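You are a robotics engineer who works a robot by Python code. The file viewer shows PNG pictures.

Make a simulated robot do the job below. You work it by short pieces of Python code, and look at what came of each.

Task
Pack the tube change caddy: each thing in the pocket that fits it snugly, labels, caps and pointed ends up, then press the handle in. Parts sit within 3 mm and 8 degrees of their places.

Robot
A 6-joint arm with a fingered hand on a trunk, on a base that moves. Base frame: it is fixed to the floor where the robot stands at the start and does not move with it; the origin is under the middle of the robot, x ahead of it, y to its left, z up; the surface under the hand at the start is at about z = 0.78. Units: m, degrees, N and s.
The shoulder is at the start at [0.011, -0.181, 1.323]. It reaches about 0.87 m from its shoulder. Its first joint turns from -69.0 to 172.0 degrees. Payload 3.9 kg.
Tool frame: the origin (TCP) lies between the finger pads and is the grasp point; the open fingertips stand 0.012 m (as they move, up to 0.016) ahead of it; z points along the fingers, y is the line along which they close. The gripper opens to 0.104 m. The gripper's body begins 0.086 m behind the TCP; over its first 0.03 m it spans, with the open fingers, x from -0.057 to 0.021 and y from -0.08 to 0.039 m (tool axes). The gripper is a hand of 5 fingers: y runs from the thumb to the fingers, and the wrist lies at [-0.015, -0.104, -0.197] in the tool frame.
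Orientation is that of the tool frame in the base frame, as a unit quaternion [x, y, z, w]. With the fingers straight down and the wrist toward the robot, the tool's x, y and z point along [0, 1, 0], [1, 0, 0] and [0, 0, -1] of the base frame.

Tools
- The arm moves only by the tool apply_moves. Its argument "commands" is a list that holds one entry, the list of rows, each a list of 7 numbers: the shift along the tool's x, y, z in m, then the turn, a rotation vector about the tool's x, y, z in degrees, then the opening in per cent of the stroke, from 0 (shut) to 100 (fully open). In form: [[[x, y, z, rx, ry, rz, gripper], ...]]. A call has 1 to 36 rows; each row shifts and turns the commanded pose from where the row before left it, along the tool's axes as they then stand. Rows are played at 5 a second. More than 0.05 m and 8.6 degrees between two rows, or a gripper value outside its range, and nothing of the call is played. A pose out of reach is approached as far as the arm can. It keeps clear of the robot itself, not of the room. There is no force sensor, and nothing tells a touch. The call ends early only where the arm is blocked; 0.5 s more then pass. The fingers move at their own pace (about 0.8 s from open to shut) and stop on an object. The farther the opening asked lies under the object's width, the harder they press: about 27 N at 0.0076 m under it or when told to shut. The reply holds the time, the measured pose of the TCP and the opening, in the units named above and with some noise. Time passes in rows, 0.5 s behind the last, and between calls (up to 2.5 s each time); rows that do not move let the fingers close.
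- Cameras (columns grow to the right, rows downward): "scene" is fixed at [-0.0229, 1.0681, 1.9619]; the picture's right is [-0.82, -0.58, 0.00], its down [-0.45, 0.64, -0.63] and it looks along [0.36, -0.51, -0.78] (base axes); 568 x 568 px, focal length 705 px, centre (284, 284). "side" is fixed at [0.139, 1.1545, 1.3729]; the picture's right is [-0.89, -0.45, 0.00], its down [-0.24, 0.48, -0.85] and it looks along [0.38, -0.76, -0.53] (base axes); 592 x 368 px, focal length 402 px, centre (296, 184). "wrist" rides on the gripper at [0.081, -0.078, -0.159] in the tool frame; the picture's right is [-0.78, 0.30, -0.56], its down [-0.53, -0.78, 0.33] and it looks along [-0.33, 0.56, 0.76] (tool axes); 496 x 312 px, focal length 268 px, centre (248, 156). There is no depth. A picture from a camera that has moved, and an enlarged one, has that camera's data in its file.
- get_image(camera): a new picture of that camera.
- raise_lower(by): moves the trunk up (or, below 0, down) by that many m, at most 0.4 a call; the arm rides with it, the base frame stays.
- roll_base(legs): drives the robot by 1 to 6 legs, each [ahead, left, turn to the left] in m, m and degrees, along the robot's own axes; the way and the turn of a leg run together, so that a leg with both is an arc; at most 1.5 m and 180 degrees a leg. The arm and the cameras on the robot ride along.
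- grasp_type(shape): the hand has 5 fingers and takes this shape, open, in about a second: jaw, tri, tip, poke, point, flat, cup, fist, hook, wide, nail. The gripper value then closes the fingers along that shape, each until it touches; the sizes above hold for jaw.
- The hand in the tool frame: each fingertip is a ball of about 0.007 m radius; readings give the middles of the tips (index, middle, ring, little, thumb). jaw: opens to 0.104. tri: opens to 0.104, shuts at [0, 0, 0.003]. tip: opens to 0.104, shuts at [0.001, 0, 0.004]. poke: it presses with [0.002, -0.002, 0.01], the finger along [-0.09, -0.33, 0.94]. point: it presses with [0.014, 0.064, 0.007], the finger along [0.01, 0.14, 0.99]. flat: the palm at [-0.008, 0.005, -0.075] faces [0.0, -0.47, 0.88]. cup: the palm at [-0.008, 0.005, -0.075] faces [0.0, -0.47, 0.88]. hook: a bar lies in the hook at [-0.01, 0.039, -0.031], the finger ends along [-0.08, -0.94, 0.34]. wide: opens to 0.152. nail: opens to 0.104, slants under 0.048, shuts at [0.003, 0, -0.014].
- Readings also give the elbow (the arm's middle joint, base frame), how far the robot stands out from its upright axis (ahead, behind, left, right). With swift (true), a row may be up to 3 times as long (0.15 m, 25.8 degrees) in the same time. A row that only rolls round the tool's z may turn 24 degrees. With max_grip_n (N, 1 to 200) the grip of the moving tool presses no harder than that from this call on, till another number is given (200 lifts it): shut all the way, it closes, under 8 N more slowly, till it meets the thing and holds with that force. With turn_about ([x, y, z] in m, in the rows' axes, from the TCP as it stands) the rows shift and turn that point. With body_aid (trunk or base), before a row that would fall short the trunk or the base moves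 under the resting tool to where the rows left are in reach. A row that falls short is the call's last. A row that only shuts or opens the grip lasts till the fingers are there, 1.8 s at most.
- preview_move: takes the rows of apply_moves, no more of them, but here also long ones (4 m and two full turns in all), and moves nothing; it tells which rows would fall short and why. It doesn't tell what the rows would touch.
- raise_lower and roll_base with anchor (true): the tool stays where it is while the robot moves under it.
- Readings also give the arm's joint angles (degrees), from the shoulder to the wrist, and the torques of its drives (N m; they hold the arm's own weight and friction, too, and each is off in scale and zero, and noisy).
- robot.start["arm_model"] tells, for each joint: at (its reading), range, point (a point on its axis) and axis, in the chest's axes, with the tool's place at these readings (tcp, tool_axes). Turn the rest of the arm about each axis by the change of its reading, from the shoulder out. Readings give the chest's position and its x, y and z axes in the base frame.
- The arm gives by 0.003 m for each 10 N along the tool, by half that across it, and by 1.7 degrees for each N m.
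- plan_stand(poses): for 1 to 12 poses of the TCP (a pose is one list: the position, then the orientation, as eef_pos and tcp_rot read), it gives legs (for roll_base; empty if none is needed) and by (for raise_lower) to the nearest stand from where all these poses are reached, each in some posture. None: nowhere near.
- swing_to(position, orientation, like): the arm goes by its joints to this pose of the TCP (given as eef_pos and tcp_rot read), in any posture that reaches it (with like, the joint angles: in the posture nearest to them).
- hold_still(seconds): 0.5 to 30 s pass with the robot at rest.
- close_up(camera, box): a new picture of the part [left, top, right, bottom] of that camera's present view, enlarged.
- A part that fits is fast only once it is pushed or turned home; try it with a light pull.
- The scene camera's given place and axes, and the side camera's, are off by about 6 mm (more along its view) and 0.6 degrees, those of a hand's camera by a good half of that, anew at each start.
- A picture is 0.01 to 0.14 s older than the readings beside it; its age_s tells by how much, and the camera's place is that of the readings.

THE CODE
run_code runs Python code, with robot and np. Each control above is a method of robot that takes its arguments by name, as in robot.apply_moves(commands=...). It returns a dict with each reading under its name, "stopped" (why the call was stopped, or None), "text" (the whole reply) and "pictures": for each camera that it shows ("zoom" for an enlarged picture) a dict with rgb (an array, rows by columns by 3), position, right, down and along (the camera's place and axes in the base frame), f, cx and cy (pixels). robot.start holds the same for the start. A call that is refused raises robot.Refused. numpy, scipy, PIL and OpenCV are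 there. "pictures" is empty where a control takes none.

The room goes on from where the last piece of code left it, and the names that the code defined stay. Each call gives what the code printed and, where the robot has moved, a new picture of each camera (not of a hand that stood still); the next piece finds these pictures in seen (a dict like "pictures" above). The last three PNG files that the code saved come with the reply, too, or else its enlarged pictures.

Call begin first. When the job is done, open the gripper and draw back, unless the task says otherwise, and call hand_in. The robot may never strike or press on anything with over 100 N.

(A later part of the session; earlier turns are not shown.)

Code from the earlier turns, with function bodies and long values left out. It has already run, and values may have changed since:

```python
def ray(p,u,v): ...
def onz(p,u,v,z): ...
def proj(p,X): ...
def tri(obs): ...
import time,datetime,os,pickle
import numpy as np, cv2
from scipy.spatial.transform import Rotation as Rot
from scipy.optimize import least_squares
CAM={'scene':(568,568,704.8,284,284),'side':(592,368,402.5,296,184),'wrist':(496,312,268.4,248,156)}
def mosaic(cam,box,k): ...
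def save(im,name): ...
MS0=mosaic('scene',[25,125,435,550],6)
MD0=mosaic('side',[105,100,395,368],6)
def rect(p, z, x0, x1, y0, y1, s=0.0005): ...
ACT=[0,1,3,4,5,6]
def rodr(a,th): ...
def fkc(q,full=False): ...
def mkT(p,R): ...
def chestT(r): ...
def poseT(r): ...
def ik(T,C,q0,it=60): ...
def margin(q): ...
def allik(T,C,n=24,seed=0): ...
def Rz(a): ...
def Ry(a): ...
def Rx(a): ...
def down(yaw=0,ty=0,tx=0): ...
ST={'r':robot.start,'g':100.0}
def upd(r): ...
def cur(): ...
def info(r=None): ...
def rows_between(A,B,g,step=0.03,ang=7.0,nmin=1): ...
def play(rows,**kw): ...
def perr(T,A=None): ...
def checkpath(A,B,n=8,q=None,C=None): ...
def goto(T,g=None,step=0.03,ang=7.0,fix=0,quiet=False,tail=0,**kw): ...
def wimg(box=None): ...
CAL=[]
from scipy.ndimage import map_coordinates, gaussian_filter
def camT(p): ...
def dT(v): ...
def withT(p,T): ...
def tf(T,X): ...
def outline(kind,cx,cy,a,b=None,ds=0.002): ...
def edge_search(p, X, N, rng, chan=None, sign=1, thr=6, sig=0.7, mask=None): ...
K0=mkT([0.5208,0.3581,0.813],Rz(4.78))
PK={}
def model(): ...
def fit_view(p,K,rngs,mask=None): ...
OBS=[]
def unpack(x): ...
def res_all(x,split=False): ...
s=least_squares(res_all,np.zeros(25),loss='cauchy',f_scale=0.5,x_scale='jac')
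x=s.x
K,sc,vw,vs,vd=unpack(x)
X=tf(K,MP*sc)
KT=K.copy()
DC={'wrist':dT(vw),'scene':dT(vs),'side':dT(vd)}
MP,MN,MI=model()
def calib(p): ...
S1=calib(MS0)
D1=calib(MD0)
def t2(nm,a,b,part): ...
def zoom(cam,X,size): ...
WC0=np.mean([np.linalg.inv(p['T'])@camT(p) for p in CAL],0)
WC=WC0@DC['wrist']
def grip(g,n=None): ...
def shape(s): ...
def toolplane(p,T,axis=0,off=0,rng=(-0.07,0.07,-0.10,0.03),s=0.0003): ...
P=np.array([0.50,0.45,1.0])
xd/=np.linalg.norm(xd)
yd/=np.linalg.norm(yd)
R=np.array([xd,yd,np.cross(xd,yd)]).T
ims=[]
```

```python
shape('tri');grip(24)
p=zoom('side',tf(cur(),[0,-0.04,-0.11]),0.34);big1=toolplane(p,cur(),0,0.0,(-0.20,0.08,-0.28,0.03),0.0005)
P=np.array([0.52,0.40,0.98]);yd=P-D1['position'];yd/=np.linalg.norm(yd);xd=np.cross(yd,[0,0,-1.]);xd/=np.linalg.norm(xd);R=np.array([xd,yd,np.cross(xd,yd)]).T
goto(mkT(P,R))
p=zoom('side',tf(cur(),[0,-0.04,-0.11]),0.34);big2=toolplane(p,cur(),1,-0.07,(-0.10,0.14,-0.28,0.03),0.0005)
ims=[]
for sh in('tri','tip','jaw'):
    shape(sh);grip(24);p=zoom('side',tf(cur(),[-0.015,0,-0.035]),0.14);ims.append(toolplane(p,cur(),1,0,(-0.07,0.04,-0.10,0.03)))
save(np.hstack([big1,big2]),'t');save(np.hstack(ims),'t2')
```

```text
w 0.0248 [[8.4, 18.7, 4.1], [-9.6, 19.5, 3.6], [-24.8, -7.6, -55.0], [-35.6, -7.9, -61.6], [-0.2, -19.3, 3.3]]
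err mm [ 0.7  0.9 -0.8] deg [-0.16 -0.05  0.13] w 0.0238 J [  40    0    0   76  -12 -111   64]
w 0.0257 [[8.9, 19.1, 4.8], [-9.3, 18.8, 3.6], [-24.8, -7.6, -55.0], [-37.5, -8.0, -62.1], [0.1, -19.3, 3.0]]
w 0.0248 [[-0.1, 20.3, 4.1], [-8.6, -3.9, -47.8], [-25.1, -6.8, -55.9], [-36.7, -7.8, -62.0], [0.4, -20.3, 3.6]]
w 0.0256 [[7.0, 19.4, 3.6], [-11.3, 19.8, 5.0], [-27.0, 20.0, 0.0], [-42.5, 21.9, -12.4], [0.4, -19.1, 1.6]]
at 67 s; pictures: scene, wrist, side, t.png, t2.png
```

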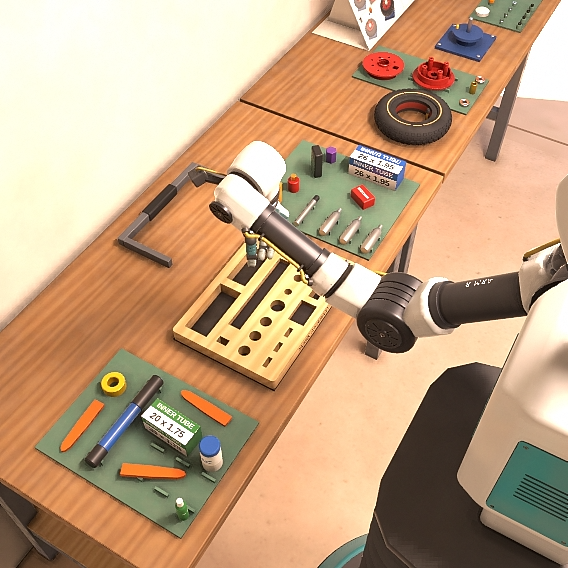

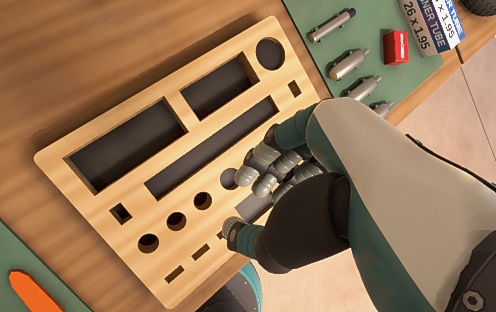

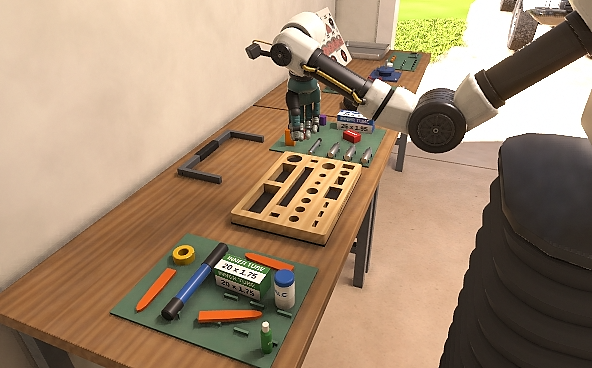

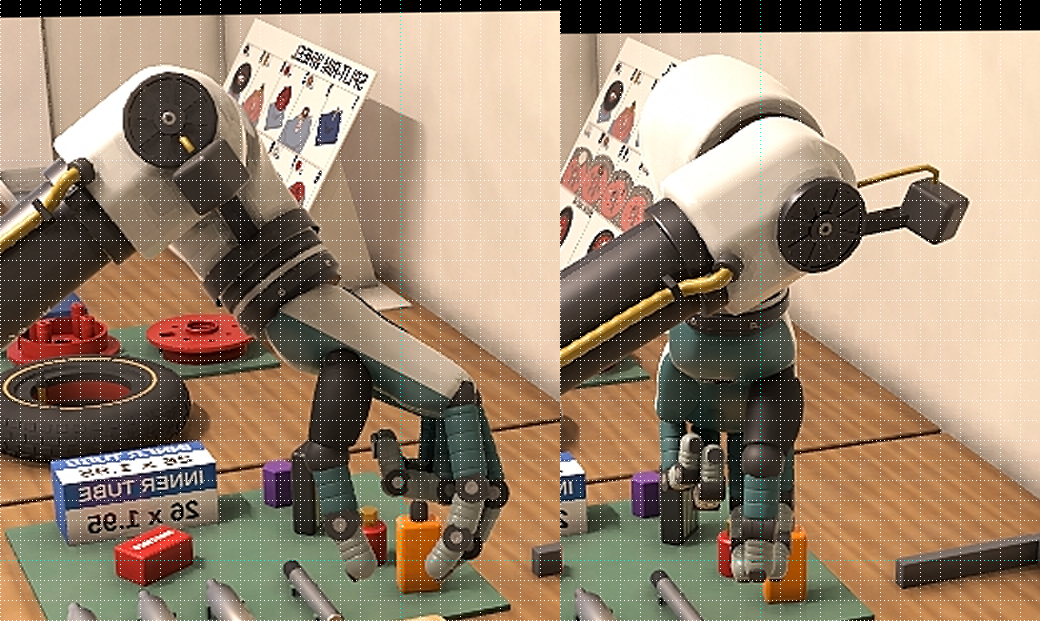

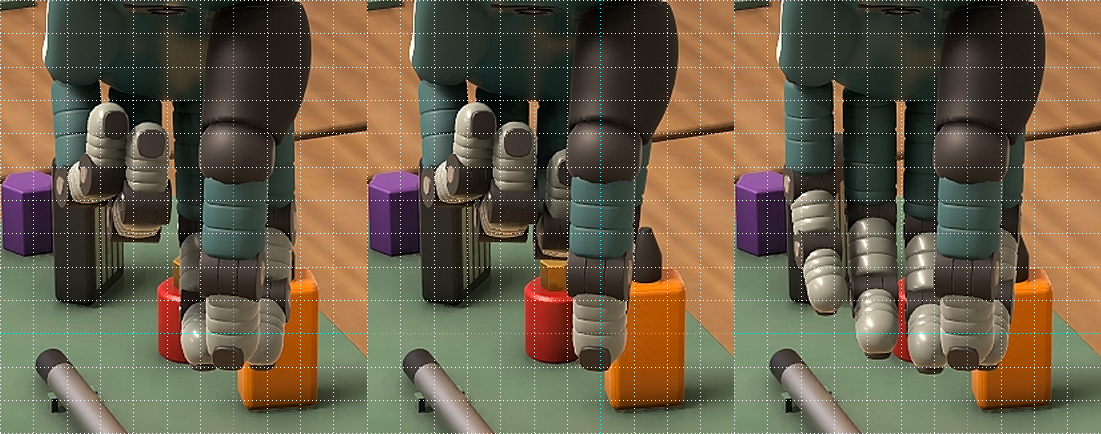

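```python
lib6=r'''
from scipy.spatial import ConvexHull
def lathe(prof,n=72):
    t=np.arange(n)*2*np.pi/n
    return np.vstack([np.c_[r*np.cos(t),r*np.sin(t),np.full(n,z)] for r,z in prof])/1000
def cyl(d,z0,z1,c=0.8): return lathe([(d/2-c,z0),(d/2,z0+c),(d/2,z1-c),(d/2-c,z1)])
_sp=np.array([[np.cos(a)*np.cos(b),np.sin(a)*np.cos(b),np.sin(b)] for a in np.arange(16)*np.pi/8 for b in np.radians([-67.5,-45,-22.5,0,22.5,45,67.5])]+[[0,0,1],[0,0,-1]])
def rbox(a,b,z0,z1,r=0.,cx=0,cy=0):
    V=np.array([[cx+sx*(a/2-r),cy+sy*(b/2-r),z] for sx in(-1,1) for sy in(-1,1) for z in(z0+r,z1-r)])
    return (V if r==0 else (V[:,None]+_sp[None]*r).reshape(-1,3))/1000
def hexp(af,z0,z1):
    t=np.radians(30+60*np.arange(6));return np.vstack([np.c_[np.cos(t)*af/3**.5,np.sin(t)*af/3**.5,np.full(6,z)] for z in(z0,z1)])/1000
def lever(d):
    w,t,L,L1,w2,L2,w3=d
    return [np.array([[sx*t/2,sy*ww/2,z] for sx in(-1,1) for sy in(-1,1) for ww,z in((w,0),(w,L1),(w2,L2),(w3,L))])/1000]
SH={'box':lambda d:[rbox(d[0],d[1],0,d[2])],
 'rbox':lambda d:[rbox(d[0],d[1],0,d[2],d[3])],
 'hex':lambda d:[hexp(d[0],0,d[1])],
 'tape':lambda d:[cyl(d[0],0,d[1],1)],
 'two':lambda d:[cyl(d[0],0,d[1],d[4]),cyl(d[2],d[1],d[3],1.2)],
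 'infl':lambda d:[cyl(d[0],0,d[1],1.5),cyl(d[2],d[1],d[3],.3)],
 'glue':lambda d:[lathe([(d[0]/2-1,0),(d[0]/2,1),(d[0]/2,d[1]),(d[2]/2+.5,d[4])]),lathe([(d[2]/2,d[4]),(d[2]/2-.5,d[3]-1),(d[2]/2-1.3,d[3])])],
 'oil':lambda d:[rbox(d[0],d[1],0,d[2],3),lathe([(d[3]/2,d[2]),(d[3]/2,d[4]),(1.8,d[5])])],
 'co2':lambda d:[lathe([(d[0]/2-4,0),(d[0]/2-1,2.2),(d[0]/2,5),(d[0]/2,d[1]),(d[0]/2-2,d[1]+6),(d[2]/2,d[4])]),cyl(d[2],d[4],d[3],.5)],
 'gauge':lambda d:[cyl(d[0],0,d[1],1),lathe([(d[0]/2,d[1]),(d[0]/2,d[2]-4),(d[0]/2-2.5,d[2])])],
 'pump':lambda d:[cyl(d[0],0,d[1],2),cyl(d[2],d[1],d[3],0),cyl(d[0],d[3],d[4],2)],
 'lever':lever,
 'handle':lambda d:[rbox(d[0],d[1],0,d[2]-d[4],1,0,-d[3]/2),rbox(d[0],d[1],0,d[2]-d[4],1,0,d[3]/2),rbox(d[0],d[3]+d[1],d[2]-d[4],d[2],1),rbox(d[5],d[6],d[2]-d[4]/2-d[7]/2,d[2]-d[4]/2+d[7]/2,3)]}
def silh(p,parts,T,ds):
    U=[proj(p,tf(T,V)) for V in parts];Hs=[ConvexHull(u) for u in U];out=[];off=0
    for k,(u,h) in enumerate(zip(U,Hs)):
        v=h.vertices;a=u[v];b=u[np.roll(v,-1)];L=np.linalg.norm(b-a,axis=1);cum=np.r_[0,np.cumsum(L)]
        s=np.arange(ds/2,cum[-1],ds);i=np.searchsorted(cum,s)-1;t=(s-cum[i])/L[i];q=a[i]+(b[i]-a[i])*t[:,None]
        d=(b-a)[i]/L[i][:,None];n=np.c_[d[:,1],-d[:,0]];ok=np.ones(len(s),bool)
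        for j,h2 in enumerate(Hs):
            if j!=k: ok&=(q@h2.equations[:,:2].T+h2.equations[:,2]).max(1)>1.5
        out.append((v[i][ok]+off,np.roll(v,-1)[i][ok]+off,t[ok],q[ok],n[ok]));off+=len(u)
    return [np.concatenate(z) for z in zip(*out)]
def csearch(p,q,n,rng):
    if '_c' not in p: p['_c']=[gaussian_filter(np.sqrt(p['rgb'][...,c].astype(np.float32)+10)*16,0.8) for c in range(3)]
    H,W=p['_c'][0].shape;ss=np.arange(-rng-1.5,rng+1.51,0.5);tn=np.c_[-n[:,1],n[:,0]]
    Q=q[:,None]+n[:,None]*ss[None,:,None]
    I=np.stack([sum(map_coordinates(G,[Q[...,1]-.5+k*tn[:,1:2],Q[...,0]-.5+k*tn[:,0:1]],order=1,mode='nearest') for k in(-1,0,1))/3 for G in p['_c']],-1)
    D=np.linalg.norm(I[:,4:]-I[:,:-4],axis=-1);sm=ss[2:-2];k=(np.minimum(D,60+0.2*D)*np.exp(-0.5*(sm/(rng*0.9))**2)).argmax(1);pk=D[np.arange(len(k)),k]
    w=np.clip(D-0.6*pk[:,None],0,None)*(np.abs(sm[None]-sm[k][:,None])<2.1);off=(w*sm).sum(1)/np.maximum(w.sum(1),1e-6)
    ok=(pk>9)&(k>0)&(k<D.shape[1]-1)&(q[:,0]>3)&(q[:,0]<W-3)&(q[:,1]>3)&(q[:,1]<H-3)
    if 'mask' in p: ok&=p['mask'][np.clip(q[:,1].astype(int),0,H-1),np.clip(q[:,0].astype(int),0,W-1)]
    return q+n*off[:,None],ok
def fit(o,views,rngs=(3,2,1.2,0.8,0.8),dims=False,sp=(5,5,5,5,5,5),sd=2.,zmax=None,zmin=None,pivot=None,verbose=True):
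    # o: dict kind,d,T ; moves in base axes about pivot; sp prior sigmas (mm,deg)
    T0_=o['T'].copy();d0=np.array(o['d'],float);sh=SH[o['kind']];nd=len(d0) if dims else 0
    c=tf(T0_,np.vstack(sh(d0)).mean(0)) if pivot is None else pivot;sp=np.array(sp,float)
    def get(x):
        R=Rot.from_rotvec(np.radians(x[3:6])).as_matrix()
        return mkT(R@(T0_[:3,3]-c)+c+x[:3]/1000,R@T0_[:3,:3]),(d0+x[6:] if dims else d0)
    x=np.zeros(6+nd);V0=np.vstack(sh(d0))
    for rg in rngs:
        T,d=get(x);parts=sh(d);V=np.vstack(parts);ob=[]
        for p in views:
            mmpx=1000*((c-p['position'])@p['along'])/p['f']
            i,j,t,q,n=silh(p,parts,T,max(1.5,0.8/mmpx));e,ok=csearch(p,q,n,max(2,rg/mmpx))
            Z=tf(T,V[i]*(1-t[:,None])+V[j]*t[:,None])
            if zmin is not None: ok&=Z[:,2]>zmin
            if zmax is not None: ok&=Z[:,2]<zmax
            if 'occ' in p: ok&=~p['occ'](p,q,Z)
            ob.append((p,i[ok],j[ok],t[ok],e[ok],n[ok],mmpx))
        def f(x,split=False):
            T,d=get(x);V=np.vstack(sh(d)) if dims else V0;R=[]
            for p,i,j,t,e,n,m in ob:
                a=proj(p,tf(T,V[i]));b=proj(p,tf(T,V[j]));R.append(np.sum((a+(b-a)*t[:,None]-e)*n,1)*m)
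            if split:return R
            fs=max(0.25,rg/4);r=np.concatenate(R);r=np.sign(r)*np.sqrt(np.log1p((r/fs)**2))
            return np.r_[r*0.5,x[:6]/sp,x[6:]/sd]
        x=least_squares(f,x,x_scale=1.,diff_step=None,max_nfev=15).x
    T,d=get(x);R=f(x,True)
    if verbose: print(o.get('name',''),'dx',np.round(x[:6],1),'p',np.round(T[:3,3]*1000,1),('d '+str(np.round(d,1))) if dims else '','res',[(len(r),round(float(np.median(np.abs(r))),2)) if len(r) else None for r in R])
    return dict(o,T=T,d=d)
def overlay(p,objs,size=330,pad=0.012,centre=None,span=None):
    objs=objs if isinstance(objs,list) else [objs]
    V=np.vstack([tf(o['T'],np.vstack(SH[o['kind']](o['d']))) for o in objs[:1]]);u=proj(p,V);c=(u.min(0)+u.max(0))/2
    k=p['f']/((V.mean(0)-p['position'])@p['along']);h=(u.max(0)-u.min(0)).max()/2+pad*k
    if centre is not None: c=proj(p,centre);h=span/2*k
    s=size/2/h;M=np.array([[s,0,size/2-s*c[0]+.5*s-.5],[0,s,size/2-s*c[1]+.5*s-.5]])
    im=cv2.warpAffine(p['rgb'],M,(size,size),flags=cv2.INTER_CUBIC)
    for o in objs:
        i,j,t,q,n=silh(p,SH[o['kind']](o['d']),o['T'],5/s)
        for a in (q-c)*s+size/2:
            x_,y_=int(a[0]),int(a[1])
            if 0<=x_<size-1 and 0<=y_<size-1: im[y_,x_]=(0,255,255);im[y_+1,x_]=(0,90,255)
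    return im
def grid(ims,n):
    ims=list(ims)
    while len(ims)%n: ims.append(np.zeros_like(ims[0]))
    return np.vstack([np.hstack(ims[i:i+n]) for i in range(0,len(ims),n)])
def axisT(p0,p1,xdir=(0,0,1)):
    z=np.array(p1,float)-p0;z/=np.linalg.norm(z);y=np.cross(z,xdir);y/=np.linalg.norm(y)
    return mkT(np.array(p0)/1000,np.array([np.cross(y,z),y,z]).T)
'''
exec(lib6)
ZM=0.7845
def up(x,y,a=0): return mkT([x/1000,y/1000,ZM],Rz(a))
O={}
def add(n,kind,d,T): O[n]=dict(name=n,kind=kind,d=d,T=T)
add('tube26','box',[50,125,58],up(539.4,-113.4,94.6));add('tube20','box',[44,100,48],up(491.4,689.5,90.6))
add('patch','rbox',[34,54,30,2],up(521,-18,65));add('hex','hex',[24,38],up(659.6,-98.6,15));add('multi','rbox',[20,40,75,4],up(665.4,-41.2,-40))
add('infl','infl',[28,33,13,46],up(679,34.5));add('oil','oil',[32,22,60,12,70,82],up(690.7,96.8,-5))
add('tape','tape',[44,20],up(647.3,680.2));add('talc','two',[36,56,36,70,2],up(398.9,692.4));add('glue','glue',[18,46,11,66,52],up(378.7,795.2))
add('gauge','gauge',[14,85,100],axisT([605,132,793.5],[612.9,33,793.5]))
for i,(a,b) in enumerate([((537.5,127.5),(544.7,40.5)),((486.3,122.5),(493.4,35.5)),((434.4,117.5),(441.6,30.5))]): add('c%d'%i,'co2',[22,64,9.5,88,77],axisT([*a,798],[*b,798]))
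add('pump','pump',[26,35,22,130,200],axisT([568.6,821.5,799],[585,622,799]))
LV=[22,7,110,50,17,98,8]
add('A','lever',LV,axisT([644.6,722.6,789],[631,831,789]));add('B','lever',LV,axisT([516,797.5,797.7],[421,741,789]));add('C','lever',LV,axisT([423.5,615.5,789],[534,617.5,789]))
add('handle','handle',[22,14,140,280,14,26,100,20],axisT([773,247,791.5],[912.6,258.4,791.5]))
t=time.time()
for n in O:
    flat=n in('tube26','tube20','patch','hex','multi','infl','oil','tape','talc','glue')
    O[n]=fit(O[n],[S1,D1],rngs=(5,3,2,1.2,0.8,0.8),dims=True,sp=(5,5,1,.02,.02,15) if flat else (5,5,3,2,2,5))
print(time.time()-t)
save(grid([overlay(S1,O[n],250) for n in O],5),'t')
```

```text
tube26 dx [ 0.6 -3.5  1.  -0.   0.   1. ] p [ 540.  -116.9  785.5] d [ 48.4 124.9  55. ] res [(495, 0.05), (439, 0.16)]
tube20 dx [ 0.5 -0.2  2.1  0.   0.   0.2] p [491.9 689.3 786.6] d [43.5 99.8 45.8] res [(394, 0.06), (402, 0.06)]
patch dx [ 1.3 -5.9  1.2  0.   0.   0.6] p [522.3 -23.9 785.7] d [33.7 53.8 26.3  3.2] res [(221, 0.03), (208, 0.06)]
hex dx [ 0.3 -3.   2.  -0.   0.  12.3] p [ 659.9 -101.6  786.5] d [23.6 33.2] res [(149, 0.21), (135, 0.25)]
multi dx [ 0.8 -0.7  0.3  0.   0.  33.8] p [666.2 -41.9 784.8] d [23.7 37.2 74.8  4.5] res [(75, 0.18), (120, 0.27)]
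infl dx [-1.2  2.2  1.1 -0.   0.   0.6] p [677.8  36.7 785.6] d [27.5 32.2 13.5 44.4] res [(152, 0.06), (156, 0.11)]
oil dx [-0.2  0.   0.2 -0.   0.  19.4] p [690.5  96.8 784.7] d [30.5 22.9 58.5 13.6 69.5 82.2] res [(223, 0.14), (252, 0.14)]
tape dx [ 0.2  0.5  1.8 -0.   0.   1.6] p [647.5 680.7 786.3] d [44.  19.7] res [(187, 0.06), (183, 0.04)]
talc dx [-0.4  0.6  0.4  0.  -0.  -3.2] p [398.5 693.  784.9] d [36.3 56.  35.9 70.6  2.9] res [(197, 0.09), (233, 0.08)]
glue dx [-0.4  0.6  1.1  0.  -0.  -1. ] p [378.3 795.8 785.6] d [18.1 45.9 11.1 65.7 52.2] res [(117, 0.06), (153, 0.07)]
gauge dx [-0.3  1.3 -0.8 -1.4  0.1 -0.7] p [605.6 133.4 791.1] d [ 13.7  85.  103.3] res [(233, 0.18), (171, 0.14)]
c0 dx [ 0.3 -1.2 -0.8  0.8 -0.6  0.3] p [537.4 126.2 798. ] d [21.8 63.8  8.8 87.9 76.8] res [(208, 0.1), (161, 0.14)]
c1 dx [-0.4 -0.7 -0.8  0.9  0.1  0.4] p [485.6 121.7 798. ] d [21.9 63.6  8.9 87.9 77.1] res [(200, 0.07), (156, 0.12)]
c2 dx [-0.5  0.  -0.7  1.1 -0.1  0.4] p [433.5 117.5 798.4] d [21.9 63.6  9.2 87.9 77.2] res [(210, 0.06), (158, 0.1)]
pump dx [-0.1  1.3 -0.3  0.  -1.3 -0.1] p [568.6 822.8 798.6] d [ 25.8  35.7  22.8 128.7 200.3] res [(554, 0.08), (493, 0.12)]
A dx [ 0.6 -0.5  0.4 -0.3  1.7  0.3] p [645.5 722.1 789.4] d [ 21.4   7.1 109.3  49.4  16.4  98.3   7.8] res [(319, 0.03), (298, 0.03)]
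B dx [0.3 0.  1.5 2.5 1.5 1.6] p [515.5 798.9 799.2] d [ 22.2   4.5 111.9  49.7  17.6  98.7   8.2] res [(319, 0.03), (321, 0.03)]
C dx [ 1.3 -2.7 -1.7 -3.2  0.1 -0.3] p [424.8 613.1 787.4] d [ 18.3   9.7 109.7  49.4  13.9  97.5   6.6] res [(296, 0.05), (252, 0.09)]
handle dx [ 1.6  0.7 -0.7  0.  -0.5  0.3] p [774.7 247.1 789.9] d [ 23.7  14.8 139.1 279.8  15.   26.6 104.   21.6] res [(1233, 0.1), (1100, 0.15)]
9.577888250350952
at 67 s; pictures: t.png
```

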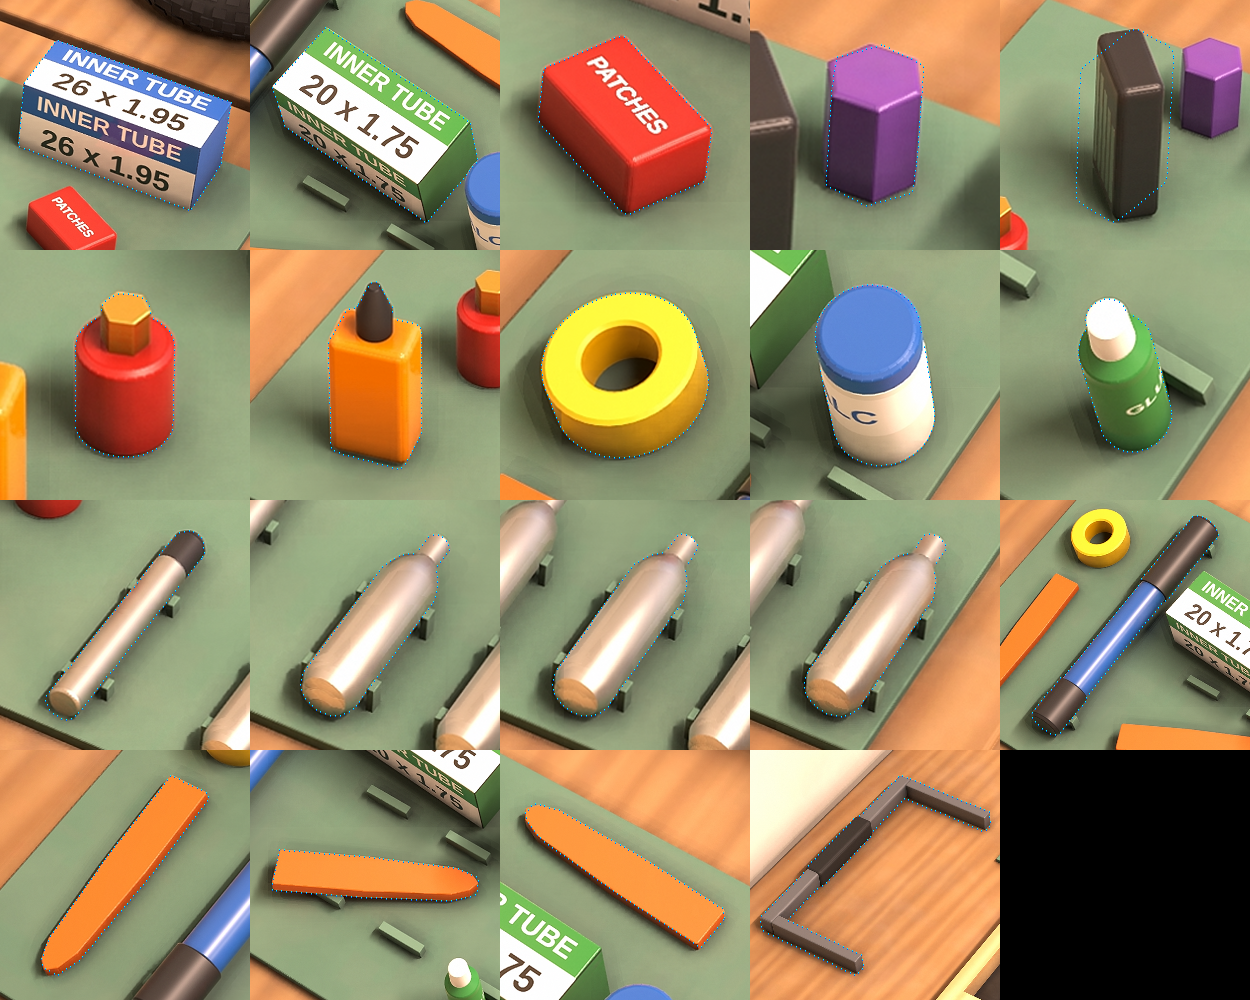

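```python
lib7=r'''
def hand(sh,w,tips=None):
    # spheres (x,y,z,r) in the tool frame, m; w = opening in mm
    h=w/2+7;S=[]
    def seg(a,b,ra,rb,lab):
        a=np.array(a,float);b=np.array(b,float);n=max(2,int(np.linalg.norm(b-a)/4)+1)
        for t in np.linspace(0,1,n): S.append([*(a+(b-a)*t),ra+(rb-ra)*t,lab])
    tp=[[7.5,h,4.2],[-9.5,h,4.2],[-27,h+1,0],[-43,h+2,-12],[0,-h-.5,3]]
    if sh=='tip': tp[0]=[0,h,4]
    if tips is not None: tp=(np.array(tips)*1000).tolist()
    t=tp[4];ip=[t[0],t[1]-8.5+0.1*(h-18),t[2]-21];mc=[1,-34-0.45*(h-18),-54]
    seg(t,ip,7.8,8.5,4);seg(ip,mc,9,10.5,4);seg(mc,[4,-29,-92],12,17,5)
    act={'jaw':4,'tri':2,'tip':1}[sh]
    for k in range(4):
        m=[[11,32,-83],[-8,36,-83],[-27,33,-80],[-46,26,-78]][k]
        if k<act:
            t=tp[k];d=[t[0],t[1]+[9.5,15,13,9][k],t[2]-[15.5,11,12,13][k]];pp=[(t[0]+m[0])/2,[36,47,44,36][k]+0.55*(h-18),[-36.5,-35,-36,-42][k]]
        else:
            t=[None,[-9,-4,-48],[-25,-7.6,-55],[-36.5,-8,-62]][k];d=[None,[-10,4,-32],[-26,-1,-39],[-41,-2,-46]][k];pp=[None,[-10,30,-31],[-28,25,-35],[-46,19,-44]][k]
        lab=k if k<act else 6
        seg(t,d,7,7.5,lab);seg(d,pp,7.5,8.3,lab);seg(pp,m,8.5,9.5,lab)
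    for x in(2,-17,-37): seg([x,22,-92],[x*0.7-5,-45,-122],17,22,5)
    seg([-15,-58,-138],[-15,-80,-166],34,36,7);S.append([-15,-104,-197,55,7]);S.append([88,-88,-175,23,8]);seg([20,-80,-165],[70,-85,-172],9,9,8)
    S=np.array(S);S[:,:4]/=1000;return S
def occluder(T,sh,w,tips=None,grow=0.002):
    S=hand(sh,w,tips);S=S[S[:,4]<7];Cn=tf(T,S[:,:3]);r=S[:,3]+grow+(S[:,4]==5)*0.004
    def occ(p,q,Z):
        o=p['position'];d=Z-o;L=np.linalg.norm(d,axis=1);d=d/L[:,None];c=Cn-o;s=d@c.T
        dist2=(c**2).sum(1)[None]-s**2
        return ((dist2<r[None]**2)&(s<L[:,None]+r[None]+0.004)).any(1)
    return occ
def shot(cam,X,size):
    p=zoom(cam,X,size);r=ST['r']
    if r['shape'] in('jaw','tri','tip'): p['occ']=occluder(cur(),r['shape'],r['gripper_width']*1000,r['fingertips'])
    return p
def lookT(X,R,h=0.17,uv=(130,150)):
    Tc=mkT([0,0,0],R)@WC;d=Tc[:3,:3]@np.array([(uv[0]-248)/268.4,(uv[1]-156)/268.4,1])
    X=np.array(X,float);zc=X[2]+h+Tc[2,3];o=X-d*(X[2]-zc)/d[2]
    return mkT(o-Tc[:3,3],R)
def cen(o): 
    V=tf(o['T'],np.vstack(SH[o['kind']](o['d'])));return (V.min(0)+V.max(0))/2
'''
exec(lib7)
add('multi','rbox',[20,40,75,4],up(665.4,-41.2,42));O['multi']=fit(O['multi'],[S1,D1],rngs=(5,3,2,1.2,0.8,0.8),dims=True,sp=(5,5,1,.02,.02,15))
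shape('jaw')
SV=[]
for X,yaw,ty in(((0.49,0.08,0.79),-35,0),((0.58,0.08,0.79),-25,10)):
    T=lookT(X,down(yaw,ty),0.15);print(T[:3,3])
    try:
        goto(T,tail=2);SV.append(shot('wrist',X,0.16))
    except RuntimeError as e: print(e)
save(grid([cv2.resize(p['rgb'],None,fx=1.5,fy=1.5,interpolation=cv2.INTER_CUBIC) for p in SV],2),'t')
```

```text
multi dx [-0.1 -1.9  1.4  0.  -0.   5.9] p [665.3 -43.1 785.9] d [19.7 41.  71.8  4.3] res [(234, 0.07), (231, 0.12)]
[0.3971 0.045  0.94  ]
err mm [ 1.3 -1.8  1.5] deg [-0.2  -0.11  0.33] w 0.0979 J [-21  71   0  99  32 -52  66]
[0.4761 0.0072 0.94  ]
err mm [0.1 0.7 1.5] deg [-0.31 -0.    0.16] w 0.0979 J [ 14  54   0  70  52 -54  17]
at 73 s; pictures: scene, wrist, side, t.png
```

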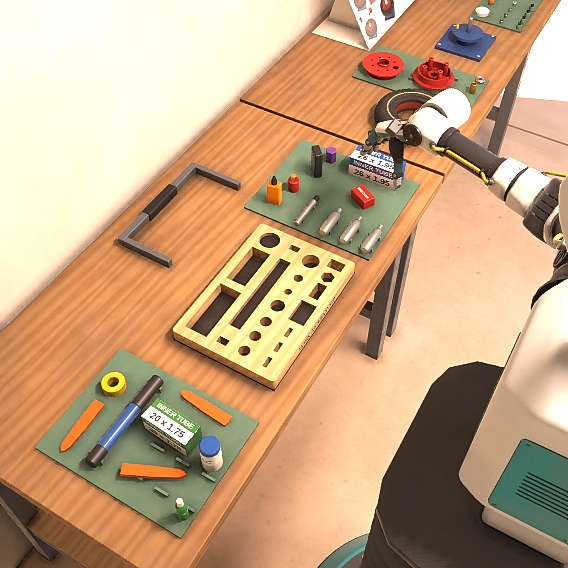

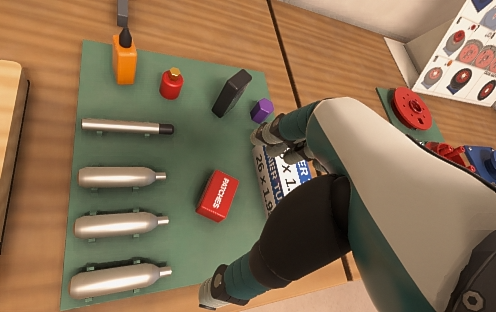

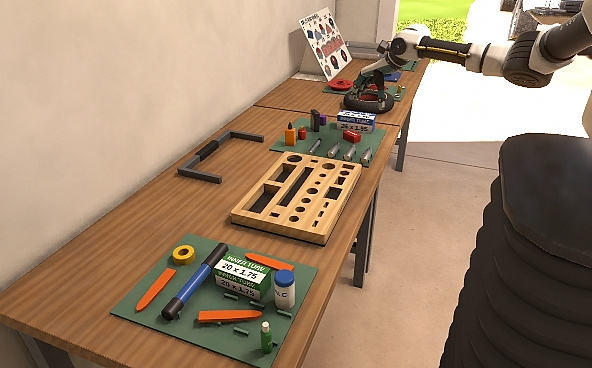

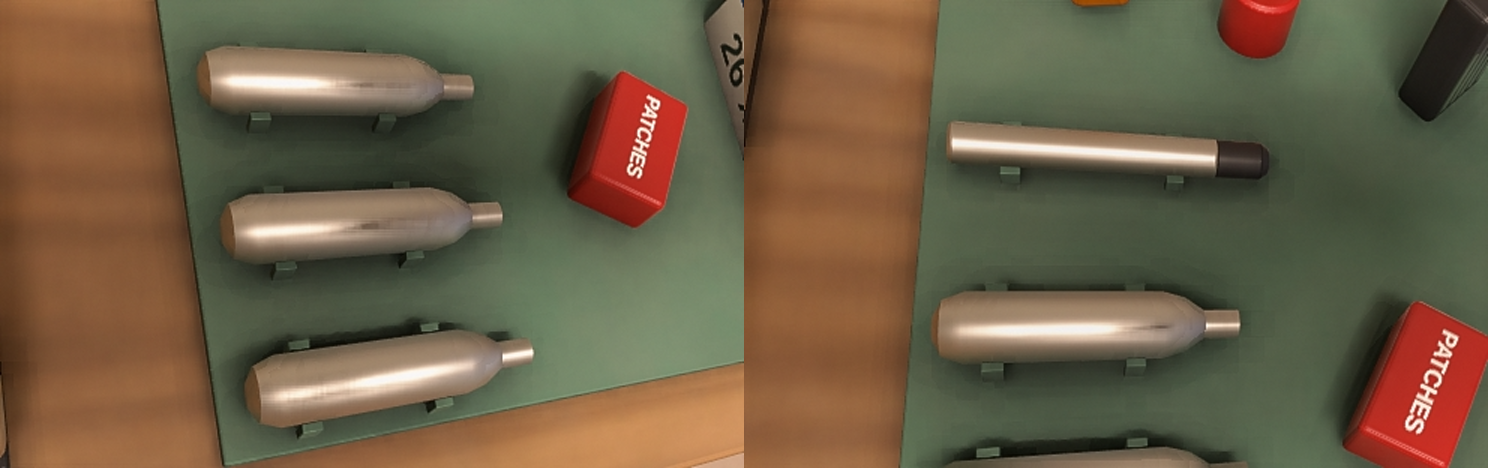

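```python
SV.append(shot('wrist',(0.67,0.03,0.80),0.2))
for n in('c0','c1','c2','gauge','patch','oil','infl','multi','hex'):
    vs=[p for p in SV if (np.abs(proj(p,cen(O[n]))-[248,156])<[230,140]).all()]
    flat=n in('patch','hex','multi','infl','oil')
    O[n]=fit(O[n],[S1,D1]+vs,rngs=(3,2,1.2,0.8,0.8),dims=True,sp=(5,5,3,.02,.02,15) if flat else (5,5,3,2,2,5))
print(tri([(SV[0],260/1.5,117/1.5),(SV[1],(993-744)/1.5,368/1.5)]))
print(tri([(SV[0],386/1.5,118/1.5),(SV[1],(1136-744)/1.5,364/1.5)]))
for uv,uv2 in(((1332+500,641),(260/1.5,117/1.5)),((1380+500,570),(386/1.5,118/1.5))): print(tri([(S1,*uv),(SV[0],*uv2)]))
for uv,uv2 in(((1171+500,573),((1010-744)/1.5,171/1.5)),((1237+500,489),((1175-744)/1.5,180/1.5))): print(tri([(S1,*uv),(SV[1],*uv2)]))
save(grid([overlay(SV[0],O['c1']),overlay(SV[1],O['gauge']),overlay(SV[0],O['patch']),overlay(SV[2],O['oil']),overlay(SV[2],O['multi']),overlay(SV[2],O['hex'])],3),'t')
```

```text
c0 dx [ 1.8 -0.5 -0.9  0.6  0.3  0.2] p [539.  125.7 797.6] d [21.6 62.4  8.8 86.6 75.9] res [(182, 0.48), (152, 0.66), (255, 0.07), (275, 0.11)]
c1 dx [ 1.3 -1.5 -0.2 -1.6 -0.9 -0.1] p [487.  120.3 796.2] d [20.5 62.1  6.6 86.7 76.5] res [(192, 0.27), (146, 0.3), (261, 0.6)]
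c2 dx [ 0.5 -2.3 -0.9 -0.7  0.8 -0.2] p [434.3 115.2 796.9] d [21.9 62.2  9.2 86.1 75.8] res [(207, 0.1), (159, 0.11), (242, 1.08)]
gauge dx [ 2.7 -0.7  0.3 -2.3 -0.4 -1.7] p [610.3 132.7 788.7] d [ 10.5  84.5 102.7] res [(225, 0.63), (161, 0.72), (300, 0.1), (278, 0.11)]
patch dx [-0.2  0.9  0.5  0.   0.  -0.2] p [522.1 -23.1 786.2] d [33.5 54.  26.3  3.3] res [(221, 0.22), (207, 0.1), (190, 0.81), (163, 0.13)]
oil dx [-0.   0.   1.6  0.   0.   2.7] p [690.5  96.9 786.3] d [31.5 20.9 57.1 13.6 67.9 81. ] res [(223, 0.09), (251, 0.14), (191, 0.19)]
infl dx [ 0.3 -0.4 -0.2 -0.   0.   4.6] p [678.   36.3 785.4] d [27.4 32.2 13.5 44.4] res [(151, 0.1), (155, 0.08), (123, 0.25)]
multi dx [ 0.1 -0.1 -0.1 -0.   0.   0.3] p [665.4 -43.2 785.8] d [19.6 40.6 71.9  4.2] res [(235, 0.08), (231, 0.11), (187, 0.17)]
hex dx [-0.3  0.7  0.7 -0.   0.  -0.1] p [ 659.6 -101.   787.2] d [23.6 33. ] res [(149, 0.21), (134, 0.35), (64, 0.4)]
(array([0.5286, 0.1109, 0.794 ]), [array([0.3, 0.4]), array([-0.3, -0.4])])
(array([0.5317, 0.0708, 0.7941]), [array([0.4, 0.5]), array([-0.4, -0.6])])
(array([0.5261, 0.1116, 0.7974]), [array([-1.7, -1.7]), array([-0.1,  1.8])])
(array([0.5289, 0.0726, 0.8   ]), [array([-0., -0.]), array([-0.,  0.])])
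(array([0.5967, 0.1141, 0.7935]), [array([-0.7, -0.7]), array([-0.1,  0.7])])
(array([0.6006, 0.0625, 0.7939]), [array([-0.3, -0.3]), array([-0. ,  0.3])])
at 73 s; pictures: t.png
```

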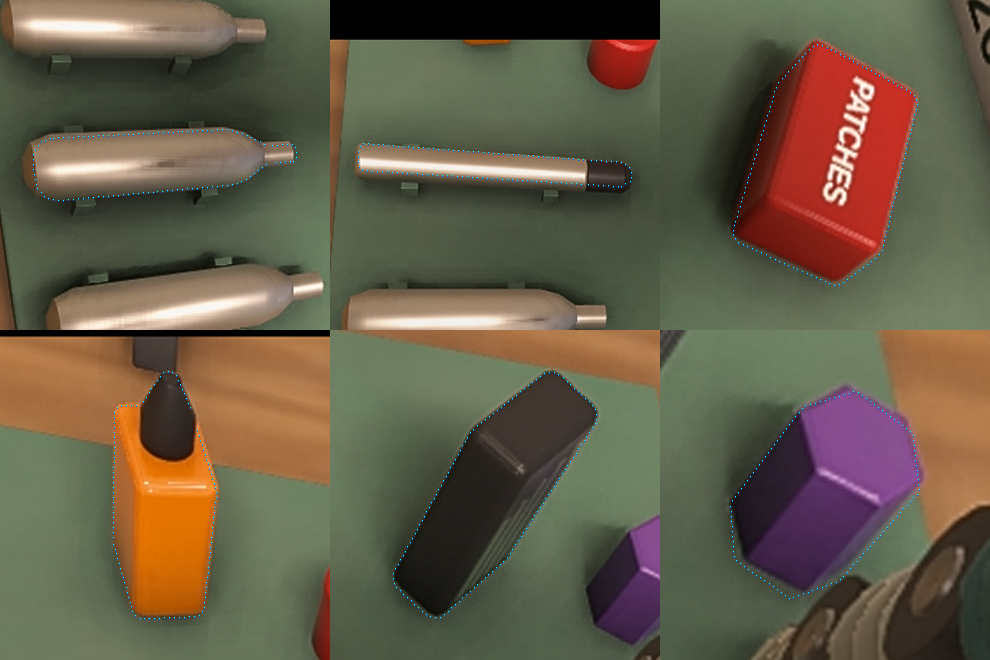

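```python
NOM={'tube26':([49.8,124.8,55],[0,0,1]),'tube20':([43.8,99.8,46],[0,0,1]),'patch':([33.8,53.8,26,3.2],[0,0,1,1]),'hex':([23.8,34],[0,1]),'multi':([19.8,39.8,72,4],[0,0,1,1]),
'infl':([27.8,32,13.5,44.4],[0,1,1,1]),'oil':([31.8,21.8,58,13.6,68,82],[0,0,1,1,1,1]),'tape':([43.8,20],[0,1]),'talc':([35.8,56,36,70.5,2.5],[0,1,1,1,1]),'glue':([17.9,46,11,65.7,52],[0,1,1,1,1]),
'gauge':([13.8,85,103],[0,0,1]),'pump':([25.8,35.7,22.8,128.7,199.9],[0,1,1,1,0])}
for n in('c0','c1','c2'):NOM[n]=([21.85,63.7,9,87.9,77],[0,0,0,0,0])
for n in'ABC':NOM[n]=([21.8,6.9,109.8,49.5,16.8,98.3,8],[0,0,0,0,1,1,1])
NOM['handle']=([21.9,13.9,139,280,14,26,104,20],[0,0,1,0,1,1,1,1])
O['hex']['T']=up(659.8,-101,5)
O['gauge']['T']=axisT([605,133,792.5],[613.3,33,792.5])
for i,(a,b) in enumerate([((537.5,126.5),(544.7,38.5)),((485.8,122),(493,34)),((433.8,117.5),(441,30))]): O['c%d'%i]['T']=axisT([*a,796.5],[*b,796.5])
for n,(d,fr) in NOM.items():
    flat=n in('tube26','tube20','patch','hex','multi','infl','oil','tape','talc','glue')
    O[n]['d']=d;O[n]=fit(O[n],[S1,D1],rngs=(3,2,1.2,0.8,0.8),dims=True,sd=np.where(np.array(fr)>0,2,0.01),sp=(5,5,3,.02,.02,15) if flat else (5,5,3,2,2,5))
    if not flat: print('    axis',O[n]['T'][:3,2],'x',O[n]['T'][:3,0])
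lib8=r'''
def regview(p,objs,caddy=True,rngs=(4,2.5,1.5,1,0.8),sp=(3,3,3,.15,.15,.15),verbose=True):
    # corrects a wrist view: rigid shift (base axes, turn about the TCP) against the known world
    Tc=camT(p);c=p['T'][:3,3];x=np.zeros(6);sp=np.array(sp)
    def E(x):
        R=Rot.from_rotvec(np.radians(x[3:])).as_matrix();return mkT(c-R@c+x[:3]/1000,R)
    for rg in rngs:
        q=withT(p,E(x)@Tc);Zs=[];es=[];ns=[];ms=[];bs=[]
        for o in objs:
            parts=SH[o['kind']](o['d']);V=tf(o['T'],np.vstack(parts));dep=(V-q['position'])@q['along']
            if dep.min()<0.04:continue
            m=1000*dep.mean()/p['f'];i,j,t,u,n=silh(q,parts,o['T'],max(1.5,1/m));e,ok=csearch(q,u,n,max(2,rg/m));p['_c']=q['_c']
            a=V[i];b=V[j];da=dep[i];db=dep[j];tt=t*da/(t*da+(1-t)*db);Z=a+(b-a)*tt[:,None]
            if 'occ' in p: ok&=~p['occ'](p,u,tf(np.linalg.inv(E(x)),Z))
            Zs.append(Z[ok]);es.append(e[ok]);ns.append(n[ok]);ms.append(np.full(ok.sum(),m));bs.append(np.zeros(ok.sum()))
        if caddy:
            use=np.array([nm not in FILLED for nm in PK])[MI];X=tf(KT,MP[use]);N=MN[use]@KT[:3,:3].T;dep=(X-q['position'])@q['along'];k=dep>0.04;X=X[k];N=N[k];dep=dep[k]
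            if len(X):
                m=1000*np.median(dep)/p['f'];e,n,ok=edge_search(q,X,N,max(1.5,rg/m),thr=12);p['_g']=q['_g']
                if 'occ' in p: ok&=~p['occ'](p,e,tf(np.linalg.inv(E(x)),X))
                Zs.append(X[ok]);es.append(e[ok]);ns.append(n[ok]);ms.append(1000*dep[ok]/p['f']);bs.append(np.full(ok.sum(),-0.37))
        Z,e,n,m,b=[np.concatenate(z) for z in(Zs,es,ns,ms,bs)];fs=max(0.2,rg/4)
        def f(x,raw=False):
            r=(np.sum((proj(withT(p,E(x)@Tc),Z)-e)*n,1)+b)*m
            return r if raw else np.r_[0.5*np.sign(r)*np.sqrt(np.log1p((r/fs)**2)),x/sp]
        x=least_squares(f,x,max_nfev=15).x
    r=f(x,True)
    if verbose: print('view offset',np.round(x[:3],1),np.round(x[3:],2),'n',len(r),'res',np.round(np.median(np.abs(r)),2) if len(r) else None)
    q=withT(p,E(x)@Tc);q['E']=E(x);q['x']=x;return q
FILLED=set()
'''
exec(lib8)
RM=['c0','c1','c2','gauge','patch','oil','infl','multi','hex','tube26']
SV2=[regview(p,[O[n] for n in RM],caddy=False) for p in SV]
save(grid([overlay(SV2[0],O['c1']),overlay(SV2[1],O['gauge']),overlay(SV2[0],O['patch']),overlay(SV2[2],O['oil']),overlay(S1,O['hex']),overlay(SV2[2],O['hex'])],3),'t')
```

```text
tube26 dx [-0.2  0.6  1.2 -0.   0.   0. ] p [ 539.8 -116.4  786.7] d [ 49.8 124.8  53.7] res [(496, 0.09), (436, 0.12)]
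tube20 dx [-0.  -0.   0.2 -0.   0.  -0.1] p [491.9 689.3 786.8] d [43.8 99.8 45.4] res [(394, 0.08), (402, 0.06)]
patch dx [ 0.1 -0.9 -0.5  0.  -0.   0.1] p [522.3 -23.9 785.7] d [33.8 53.8 26.3  3.2] res [(221, 0.03), (208, 0.06)]
hex dx [ 0.3 -0.8  2.  -0.   0.  22.9] p [ 660.1 -101.8  786.5] d [23.8 33. ] res [(149, 0.17), (135, 0.25)]
multi dx [-0.   0.  -0.1 -0.   0.  -0.1] p [665.4 -43.2 785.8] d [19.8 39.8 71.9  4. ] res [(233, 0.09), (231, 0.13)]
infl dx [-0.3  0.5  0.3 -0.   0.   7.8] p [677.7  36.8 785.7] d [27.8 32.1 13.6 44.3] res [(152, 0.07), (156, 0.12)]
oil dx [ 0.2 -0.4 -0.1 -0.   0.   1.8] p [690.7  96.4 786.2] d [31.8 21.8 56.3 13.6 67.5 80.5] res [(222, 0.15), (251, 0.12)]
tape dx [-0.   0.  -0.1  0.   0.   0.7] p [647.5 680.7 786.2] d [43.8 20. ] res [(186, 0.09), (183, 0.06)]
talc dx [-0.2  0.2  0.3  0.  -0.  -0.6] p [398.3 693.2 785.2] d [35.8 56.  35.9 70.6  2.5] res [(197, 0.15), (234, 0.13)]
glue dx [-0.1  0.1 -0.   0.   0.   0.2] p [378.3 795.9 785.6] d [17.9 46.5 11.1 65.8 52.2] res [(116, 0.08), (153, 0.11)]
gauge dx [-0.6  1.1  0.3 -1.   0.  -0.7] p [605.2 134.1 791.6] d [ 13.8  85.  104.2] res [(234, 0.16), (170, 0.12)]
    axis [ 0.0706 -0.9974  0.0173] x [0.0006 0.0174 0.9998]
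pump dx [ 0.  -0.2 -0.  -0.2  0.3 -0.1] p [568.8 822.6 798.4] d [ 25.8  35.6  22.8 128.  199.9] res [(551, 0.07), (494, 0.11)]
    axis [ 0.0788 -0.9969  0.0037] x [-0.0163  0.0024  0.9999]
c0 dx [ 0.3 -0.2  0.7  0.8  0.2  0.4] p [537.4 126.2 798. ] d [21.8 63.7  9.  87.9 77. ] res [(210, 0.1), (161, 0.13)]
    axis [ 0.089  -0.9959 -0.0151] x [ 0.0038 -0.0148  0.9999]
c1 dx [ 0.1 -0.2  0.6  0.9  0.1  0.4] p [485.6 121.7 798. ] d [21.9 63.7  9.  87.9 77. ] res [(202, 0.09), (156, 0.12)]
    axis [ 0.0883 -0.996  -0.0151] x [ 0.0015 -0.0151  0.9999]
c2 dx [0.1 0.  0.9 0.9 0.1 0.3] p [433.6 117.5 798.3] d [21.9 63.7  9.  87.9 77. ] res [(210, 0.09), (158, 0.1)]
    axis [ 0.0878 -0.996  -0.0163] x [ 0.0018 -0.0162  0.9999]
A dx [ 0.  -0.  -0.  -0.2  1.1 -0.1] p [645.5 722.1 789.5] d [ 21.8   6.9 109.8  49.5  16.6  98.4   7.4] res [(321, 0.03), (299, 0.03)]
    axis [-0.1288  0.9917 -0.0029] x [0.0486 0.0092 0.9988]
B dx [-0.1 -0.1 -0.   6.   3.7  0.6] p [515.3 798.8 799.3] d [ 21.8   6.9 109.8  49.5  16.7  98.5   8. ] res [(317, 0.03), (315, 0.02)]
    axis [-0.8437 -0.5308 -0.0804] x [ 0.0252 -0.1887  0.9817]
C dx [-1.3  2.1  2.2  4.   0.1 -0.2] p [423.5 615.3 789.7] d [ 21.8   6.9 109.8  49.5  17.1  98.4   6.7] res [(302, 0.07), (255, 0.08)]
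    axis [ 0.9999  0.0101 -0.0026] x [ 0.0027 -0.0147  0.9999]
handle dx [-0.2 -0.3  1.1  0.1 -0.1  0.1] p [774.5 246.7 790.8] d [ 21.9  13.9 139.  280.   16.2  24.8 107.3  22.8] res [(1229, 0.09), (1090, 0.12)]
    axis [0.996  0.0887 0.0116] x [-0.0115 -0.0022  0.9999]
view offset [-1.5 -2.6  0. ] [ 0.45 -0.04  0.2 ] n 898 res 0.11
view offset [-1.3 -0.1  1.5] [0.08 0.13 0.24] n 872 res 0.11
view offset [-0.9  0.3  0.4] [-0.06  0.08  0.08] n 816 res 0.27
at 73 s; pictures: t.png
```

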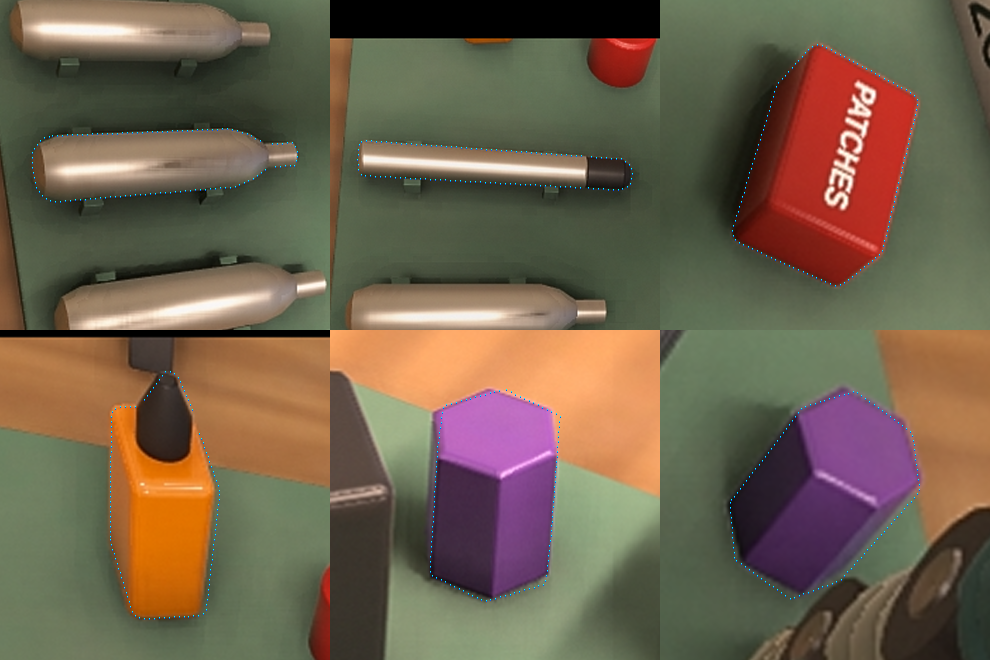

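```python
def pocket_depth(nm,p):
    P,N=outline(*PK[nm],ds=0.001);X=tf(KT,P);Nw=N@KT[:3,:3].T;vd_=X-p['position'];k=np.sum(Nw*vd_,1)/np.linalg.norm(vd_[:,:2],axis=1)>0.5
    hull=ConvexHull(proj(p,X));G=gaussian_filter(p['rgb'][...,0].astype(np.float32),0.7);ds=np.arange(3,40,0.25);val=[]
    for d in ds:
        a=proj(p,X[k]-[0,0,(d-.5)/1000]);b=proj(p,X[k]-[0,0,(d+.5)/1000]);ok=(b@hull.equations[:,:2].T+hull.equations[:,2]).max(1)<-3
        val.append(np.mean(np.log(map_coordinates(G,(a[ok]-.5).T[::-1],order=1)+5)-np.log(map_coordinates(G,(b[ok]-.5).T[::-1],order=1)+5)) if ok.sum()>3 else -1)
    i=np.argmax(val);return ds[i],round(float(val[i]),2)
print({nm:pocket_depth(nm,S1) for nm in PK})
lib9=r'''
def planes(o):
    return [ConvexHull(tf(o['T'],V)).equations for V in SH[o['kind']](o['d'])]
def ground(X):
    L=tf(np.linalg.inv(KT),X);d=[]
    for (c,h,zt) in(((0,0),(0.118,0.170),0),((0.03,-0.368),(0.162,0.139),0.7858-KT[2,3]),((0.036,0.362),(0.162,0.124),0.7858-KT[2,3]),((0.16,0),(0.33,1.5),0.782-KT[2,3])):
        q=np.c_[np.abs(L[:,0]-c[0])-h[0],np.abs(L[:,1]-c[1])-h[1],L[:,2]-zt]
        d.append(np.linalg.norm(np.maximum(q,0),axis=1)+np.minimum(q.max(1),0))
    return np.array(d)
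LAB=['index','middle','ring','little','thumb','palm','curled','wrist','camera']
def clear(T,sh,w,skip=(),objs=None,lim=8,tips=None,show=True):
    S=hand(sh,w,tips);X=tf(T,S[:,:3]);out=[]
    for nm,d in zip(('caddy','matR','matL','table'),ground(X)):
        d=d-S[:,3];i=d.argmin();out.append((round(float(d[i])*1000,1),nm,LAB[int(S[i,4])]))
    for n,o in (O if objs is None else objs).items():
        if n in skip or np.linalg.norm(o['T'][:3,3]-T[:3,3])>0.5: continue
        d=np.min([(X@e[:,:3].T+e[:,3]).max(1) for e in planes(o)],0)-S[:,3];i=d.argmin();out.append((round(float(d[i])*1000,1),n,LAB[int(S[i,4])]))
    out.sort()
    if show: print('clear',[a for a in out if a[0]<lim] or out[:1])
    return out
def baseT(x,y,h): return mkT([x,y,0],Rz(h))
def chest_at(x,y,h,dz=0):
    r=ST['r'];C=baseT(x,y,h)@np.linalg.inv(baseT(*r['robot x, y, heading']))@chestT(r);C[2,3]+=dz;return C
def reach(T,st,dz=0):
    S=[q for q in allik(T,chest_at(*st,dz),8) if q[5]<0 and q[1]<110];return (np.round(S[0][ACT]).astype(int).tolist(),round(float(margin(S[0])))) if S else None
def roll_to(x,y,h):
    b=ST['r']['robot x, y, heading'];B0=baseT(*b);rel=np.linalg.inv(B0)@ST['cmd'];d=np.linalg.inv(B0)@np.array([x,y,0,1]);legs=[]
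    if np.hypot(d[0],d[1])>0.004: legs.append([float(d[0]),float(d[1]),0])
    if abs(h-b[2])>0.7: legs.append([0,0,float(h-b[2])])
    if not legs: return
    r=upd(robot.roll_base(legs=legs));ST['cmd']=baseT(*r['robot x, y, heading'])@rel;print('base',r['robot x, y, heading'],'err',np.round(perr(ST['cmd'])[0],1));return r
def shift(T,dx=0,dy=0,dz=0):
    T=T.copy();T[:3,3]+=[dx,dy,dz];return T
def atz(T,z):
    T=T.copy();T[2,3]=z;return T
def yaw_of(v): return float(np.degrees(np.arctan2(v[1],v[0])))
KY=yaw_of(KT[:3,0])
def pk(nm,dz=0): return tf(KT,[PK[nm][1],PK[nm][2],dz])
'''
exec(lib9)
o=O['pump'];X=tf(o['T'],[0,0,0.090]);print(X)
G=mkT(X+[0,0,0.006],down(4.5))
for w in(23,36):clear(G,'tri',w,skip=['pump'])
for st in((-0.045,0.6,40),(-0.06,0.68,45),(-0.06,0.75,30),(-0.08,0.9,4.6)):
    print(st,reach(G,st),reach(mkT([.492,.689,.83],down(90)),st),reach(mkT([.378,.796,.84],down(45)),st),reach(mkT([.647,.68,.80],down(0)),st))
```

```text
{'lev1': (np.float64(17.25), 0.08), 'lev2': (np.float64(17.25), 0.07), 'lev3': (np.float64(17.5), 0.06), 'multi': (np.float64(28.5), 0.22), 'patch': (np.float64(12.5), 0.24), 'hex': (np.float64(18.25), 0.4), 'oil': (np.float64(28.5), 0.63), 'co1': (np.float64(28.5), 0.5), 'co2': (np.float64(28.25), 0.63), 'co3': (np.float64(28.25), 0.6), 'gauge': (np.float64(3.0), 0.06), 'infl': (np.float64(16.5), 0.39), 'glue': (np.float64(3.0), 0.07), 'talc': (np.float64(28.0), 0.47), 'hL': (np.float64(26.5), 0.23), 'pump': (np.float64(12.75), 0.55), 'hR': (np.float64(6.5), 0.14), 'tube26': (np.float64(28.25), 0.53), 'tube20': (np.float64(28.25), 0.46), 'tape': (np.float64(9.25), 0.44)}
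[0.5759 0.7329 0.7987]
clear [(7.7, 'matL', 'index')]
clear [(7.7, 'matL', 'index')]
(-0.045, 0.6, 40) ([23, 2, 63, -23, -56, 44], 25) ([12, 21, 88, 50, -77, -51], 38) ([2, -18, 101, -13, -65, -9], 5) ([31, 10, 47, -17, -50, 46], 33)
(-0.06, 0.68, 45) ([11, 16, 76, -9, -59, 45], 39) ([-3, 43, 93, 70, -63, -49], 51) ([-9, 1, 113, 0, -67, 1], 24) ([19, 24, 61, -3, -52, 44], 47)
(-0.06, 0.75, 30) ([19, 8, 70, -9, -55, 29], 31) ([13, 30, 83, 62, -80, -64], 35) ([-6, -4, 112, 6, -71, -17], 19) ([30, 15, 49, -5, -46, 29], 38)
(-0.08, 0.9, 4.6) ([40, 0, 40, -1, -42, 1], 23) None ([6, -3, 102, 20, -79, -39], 20) None
at 73 s; pictures: none, as the robot has not moved
```

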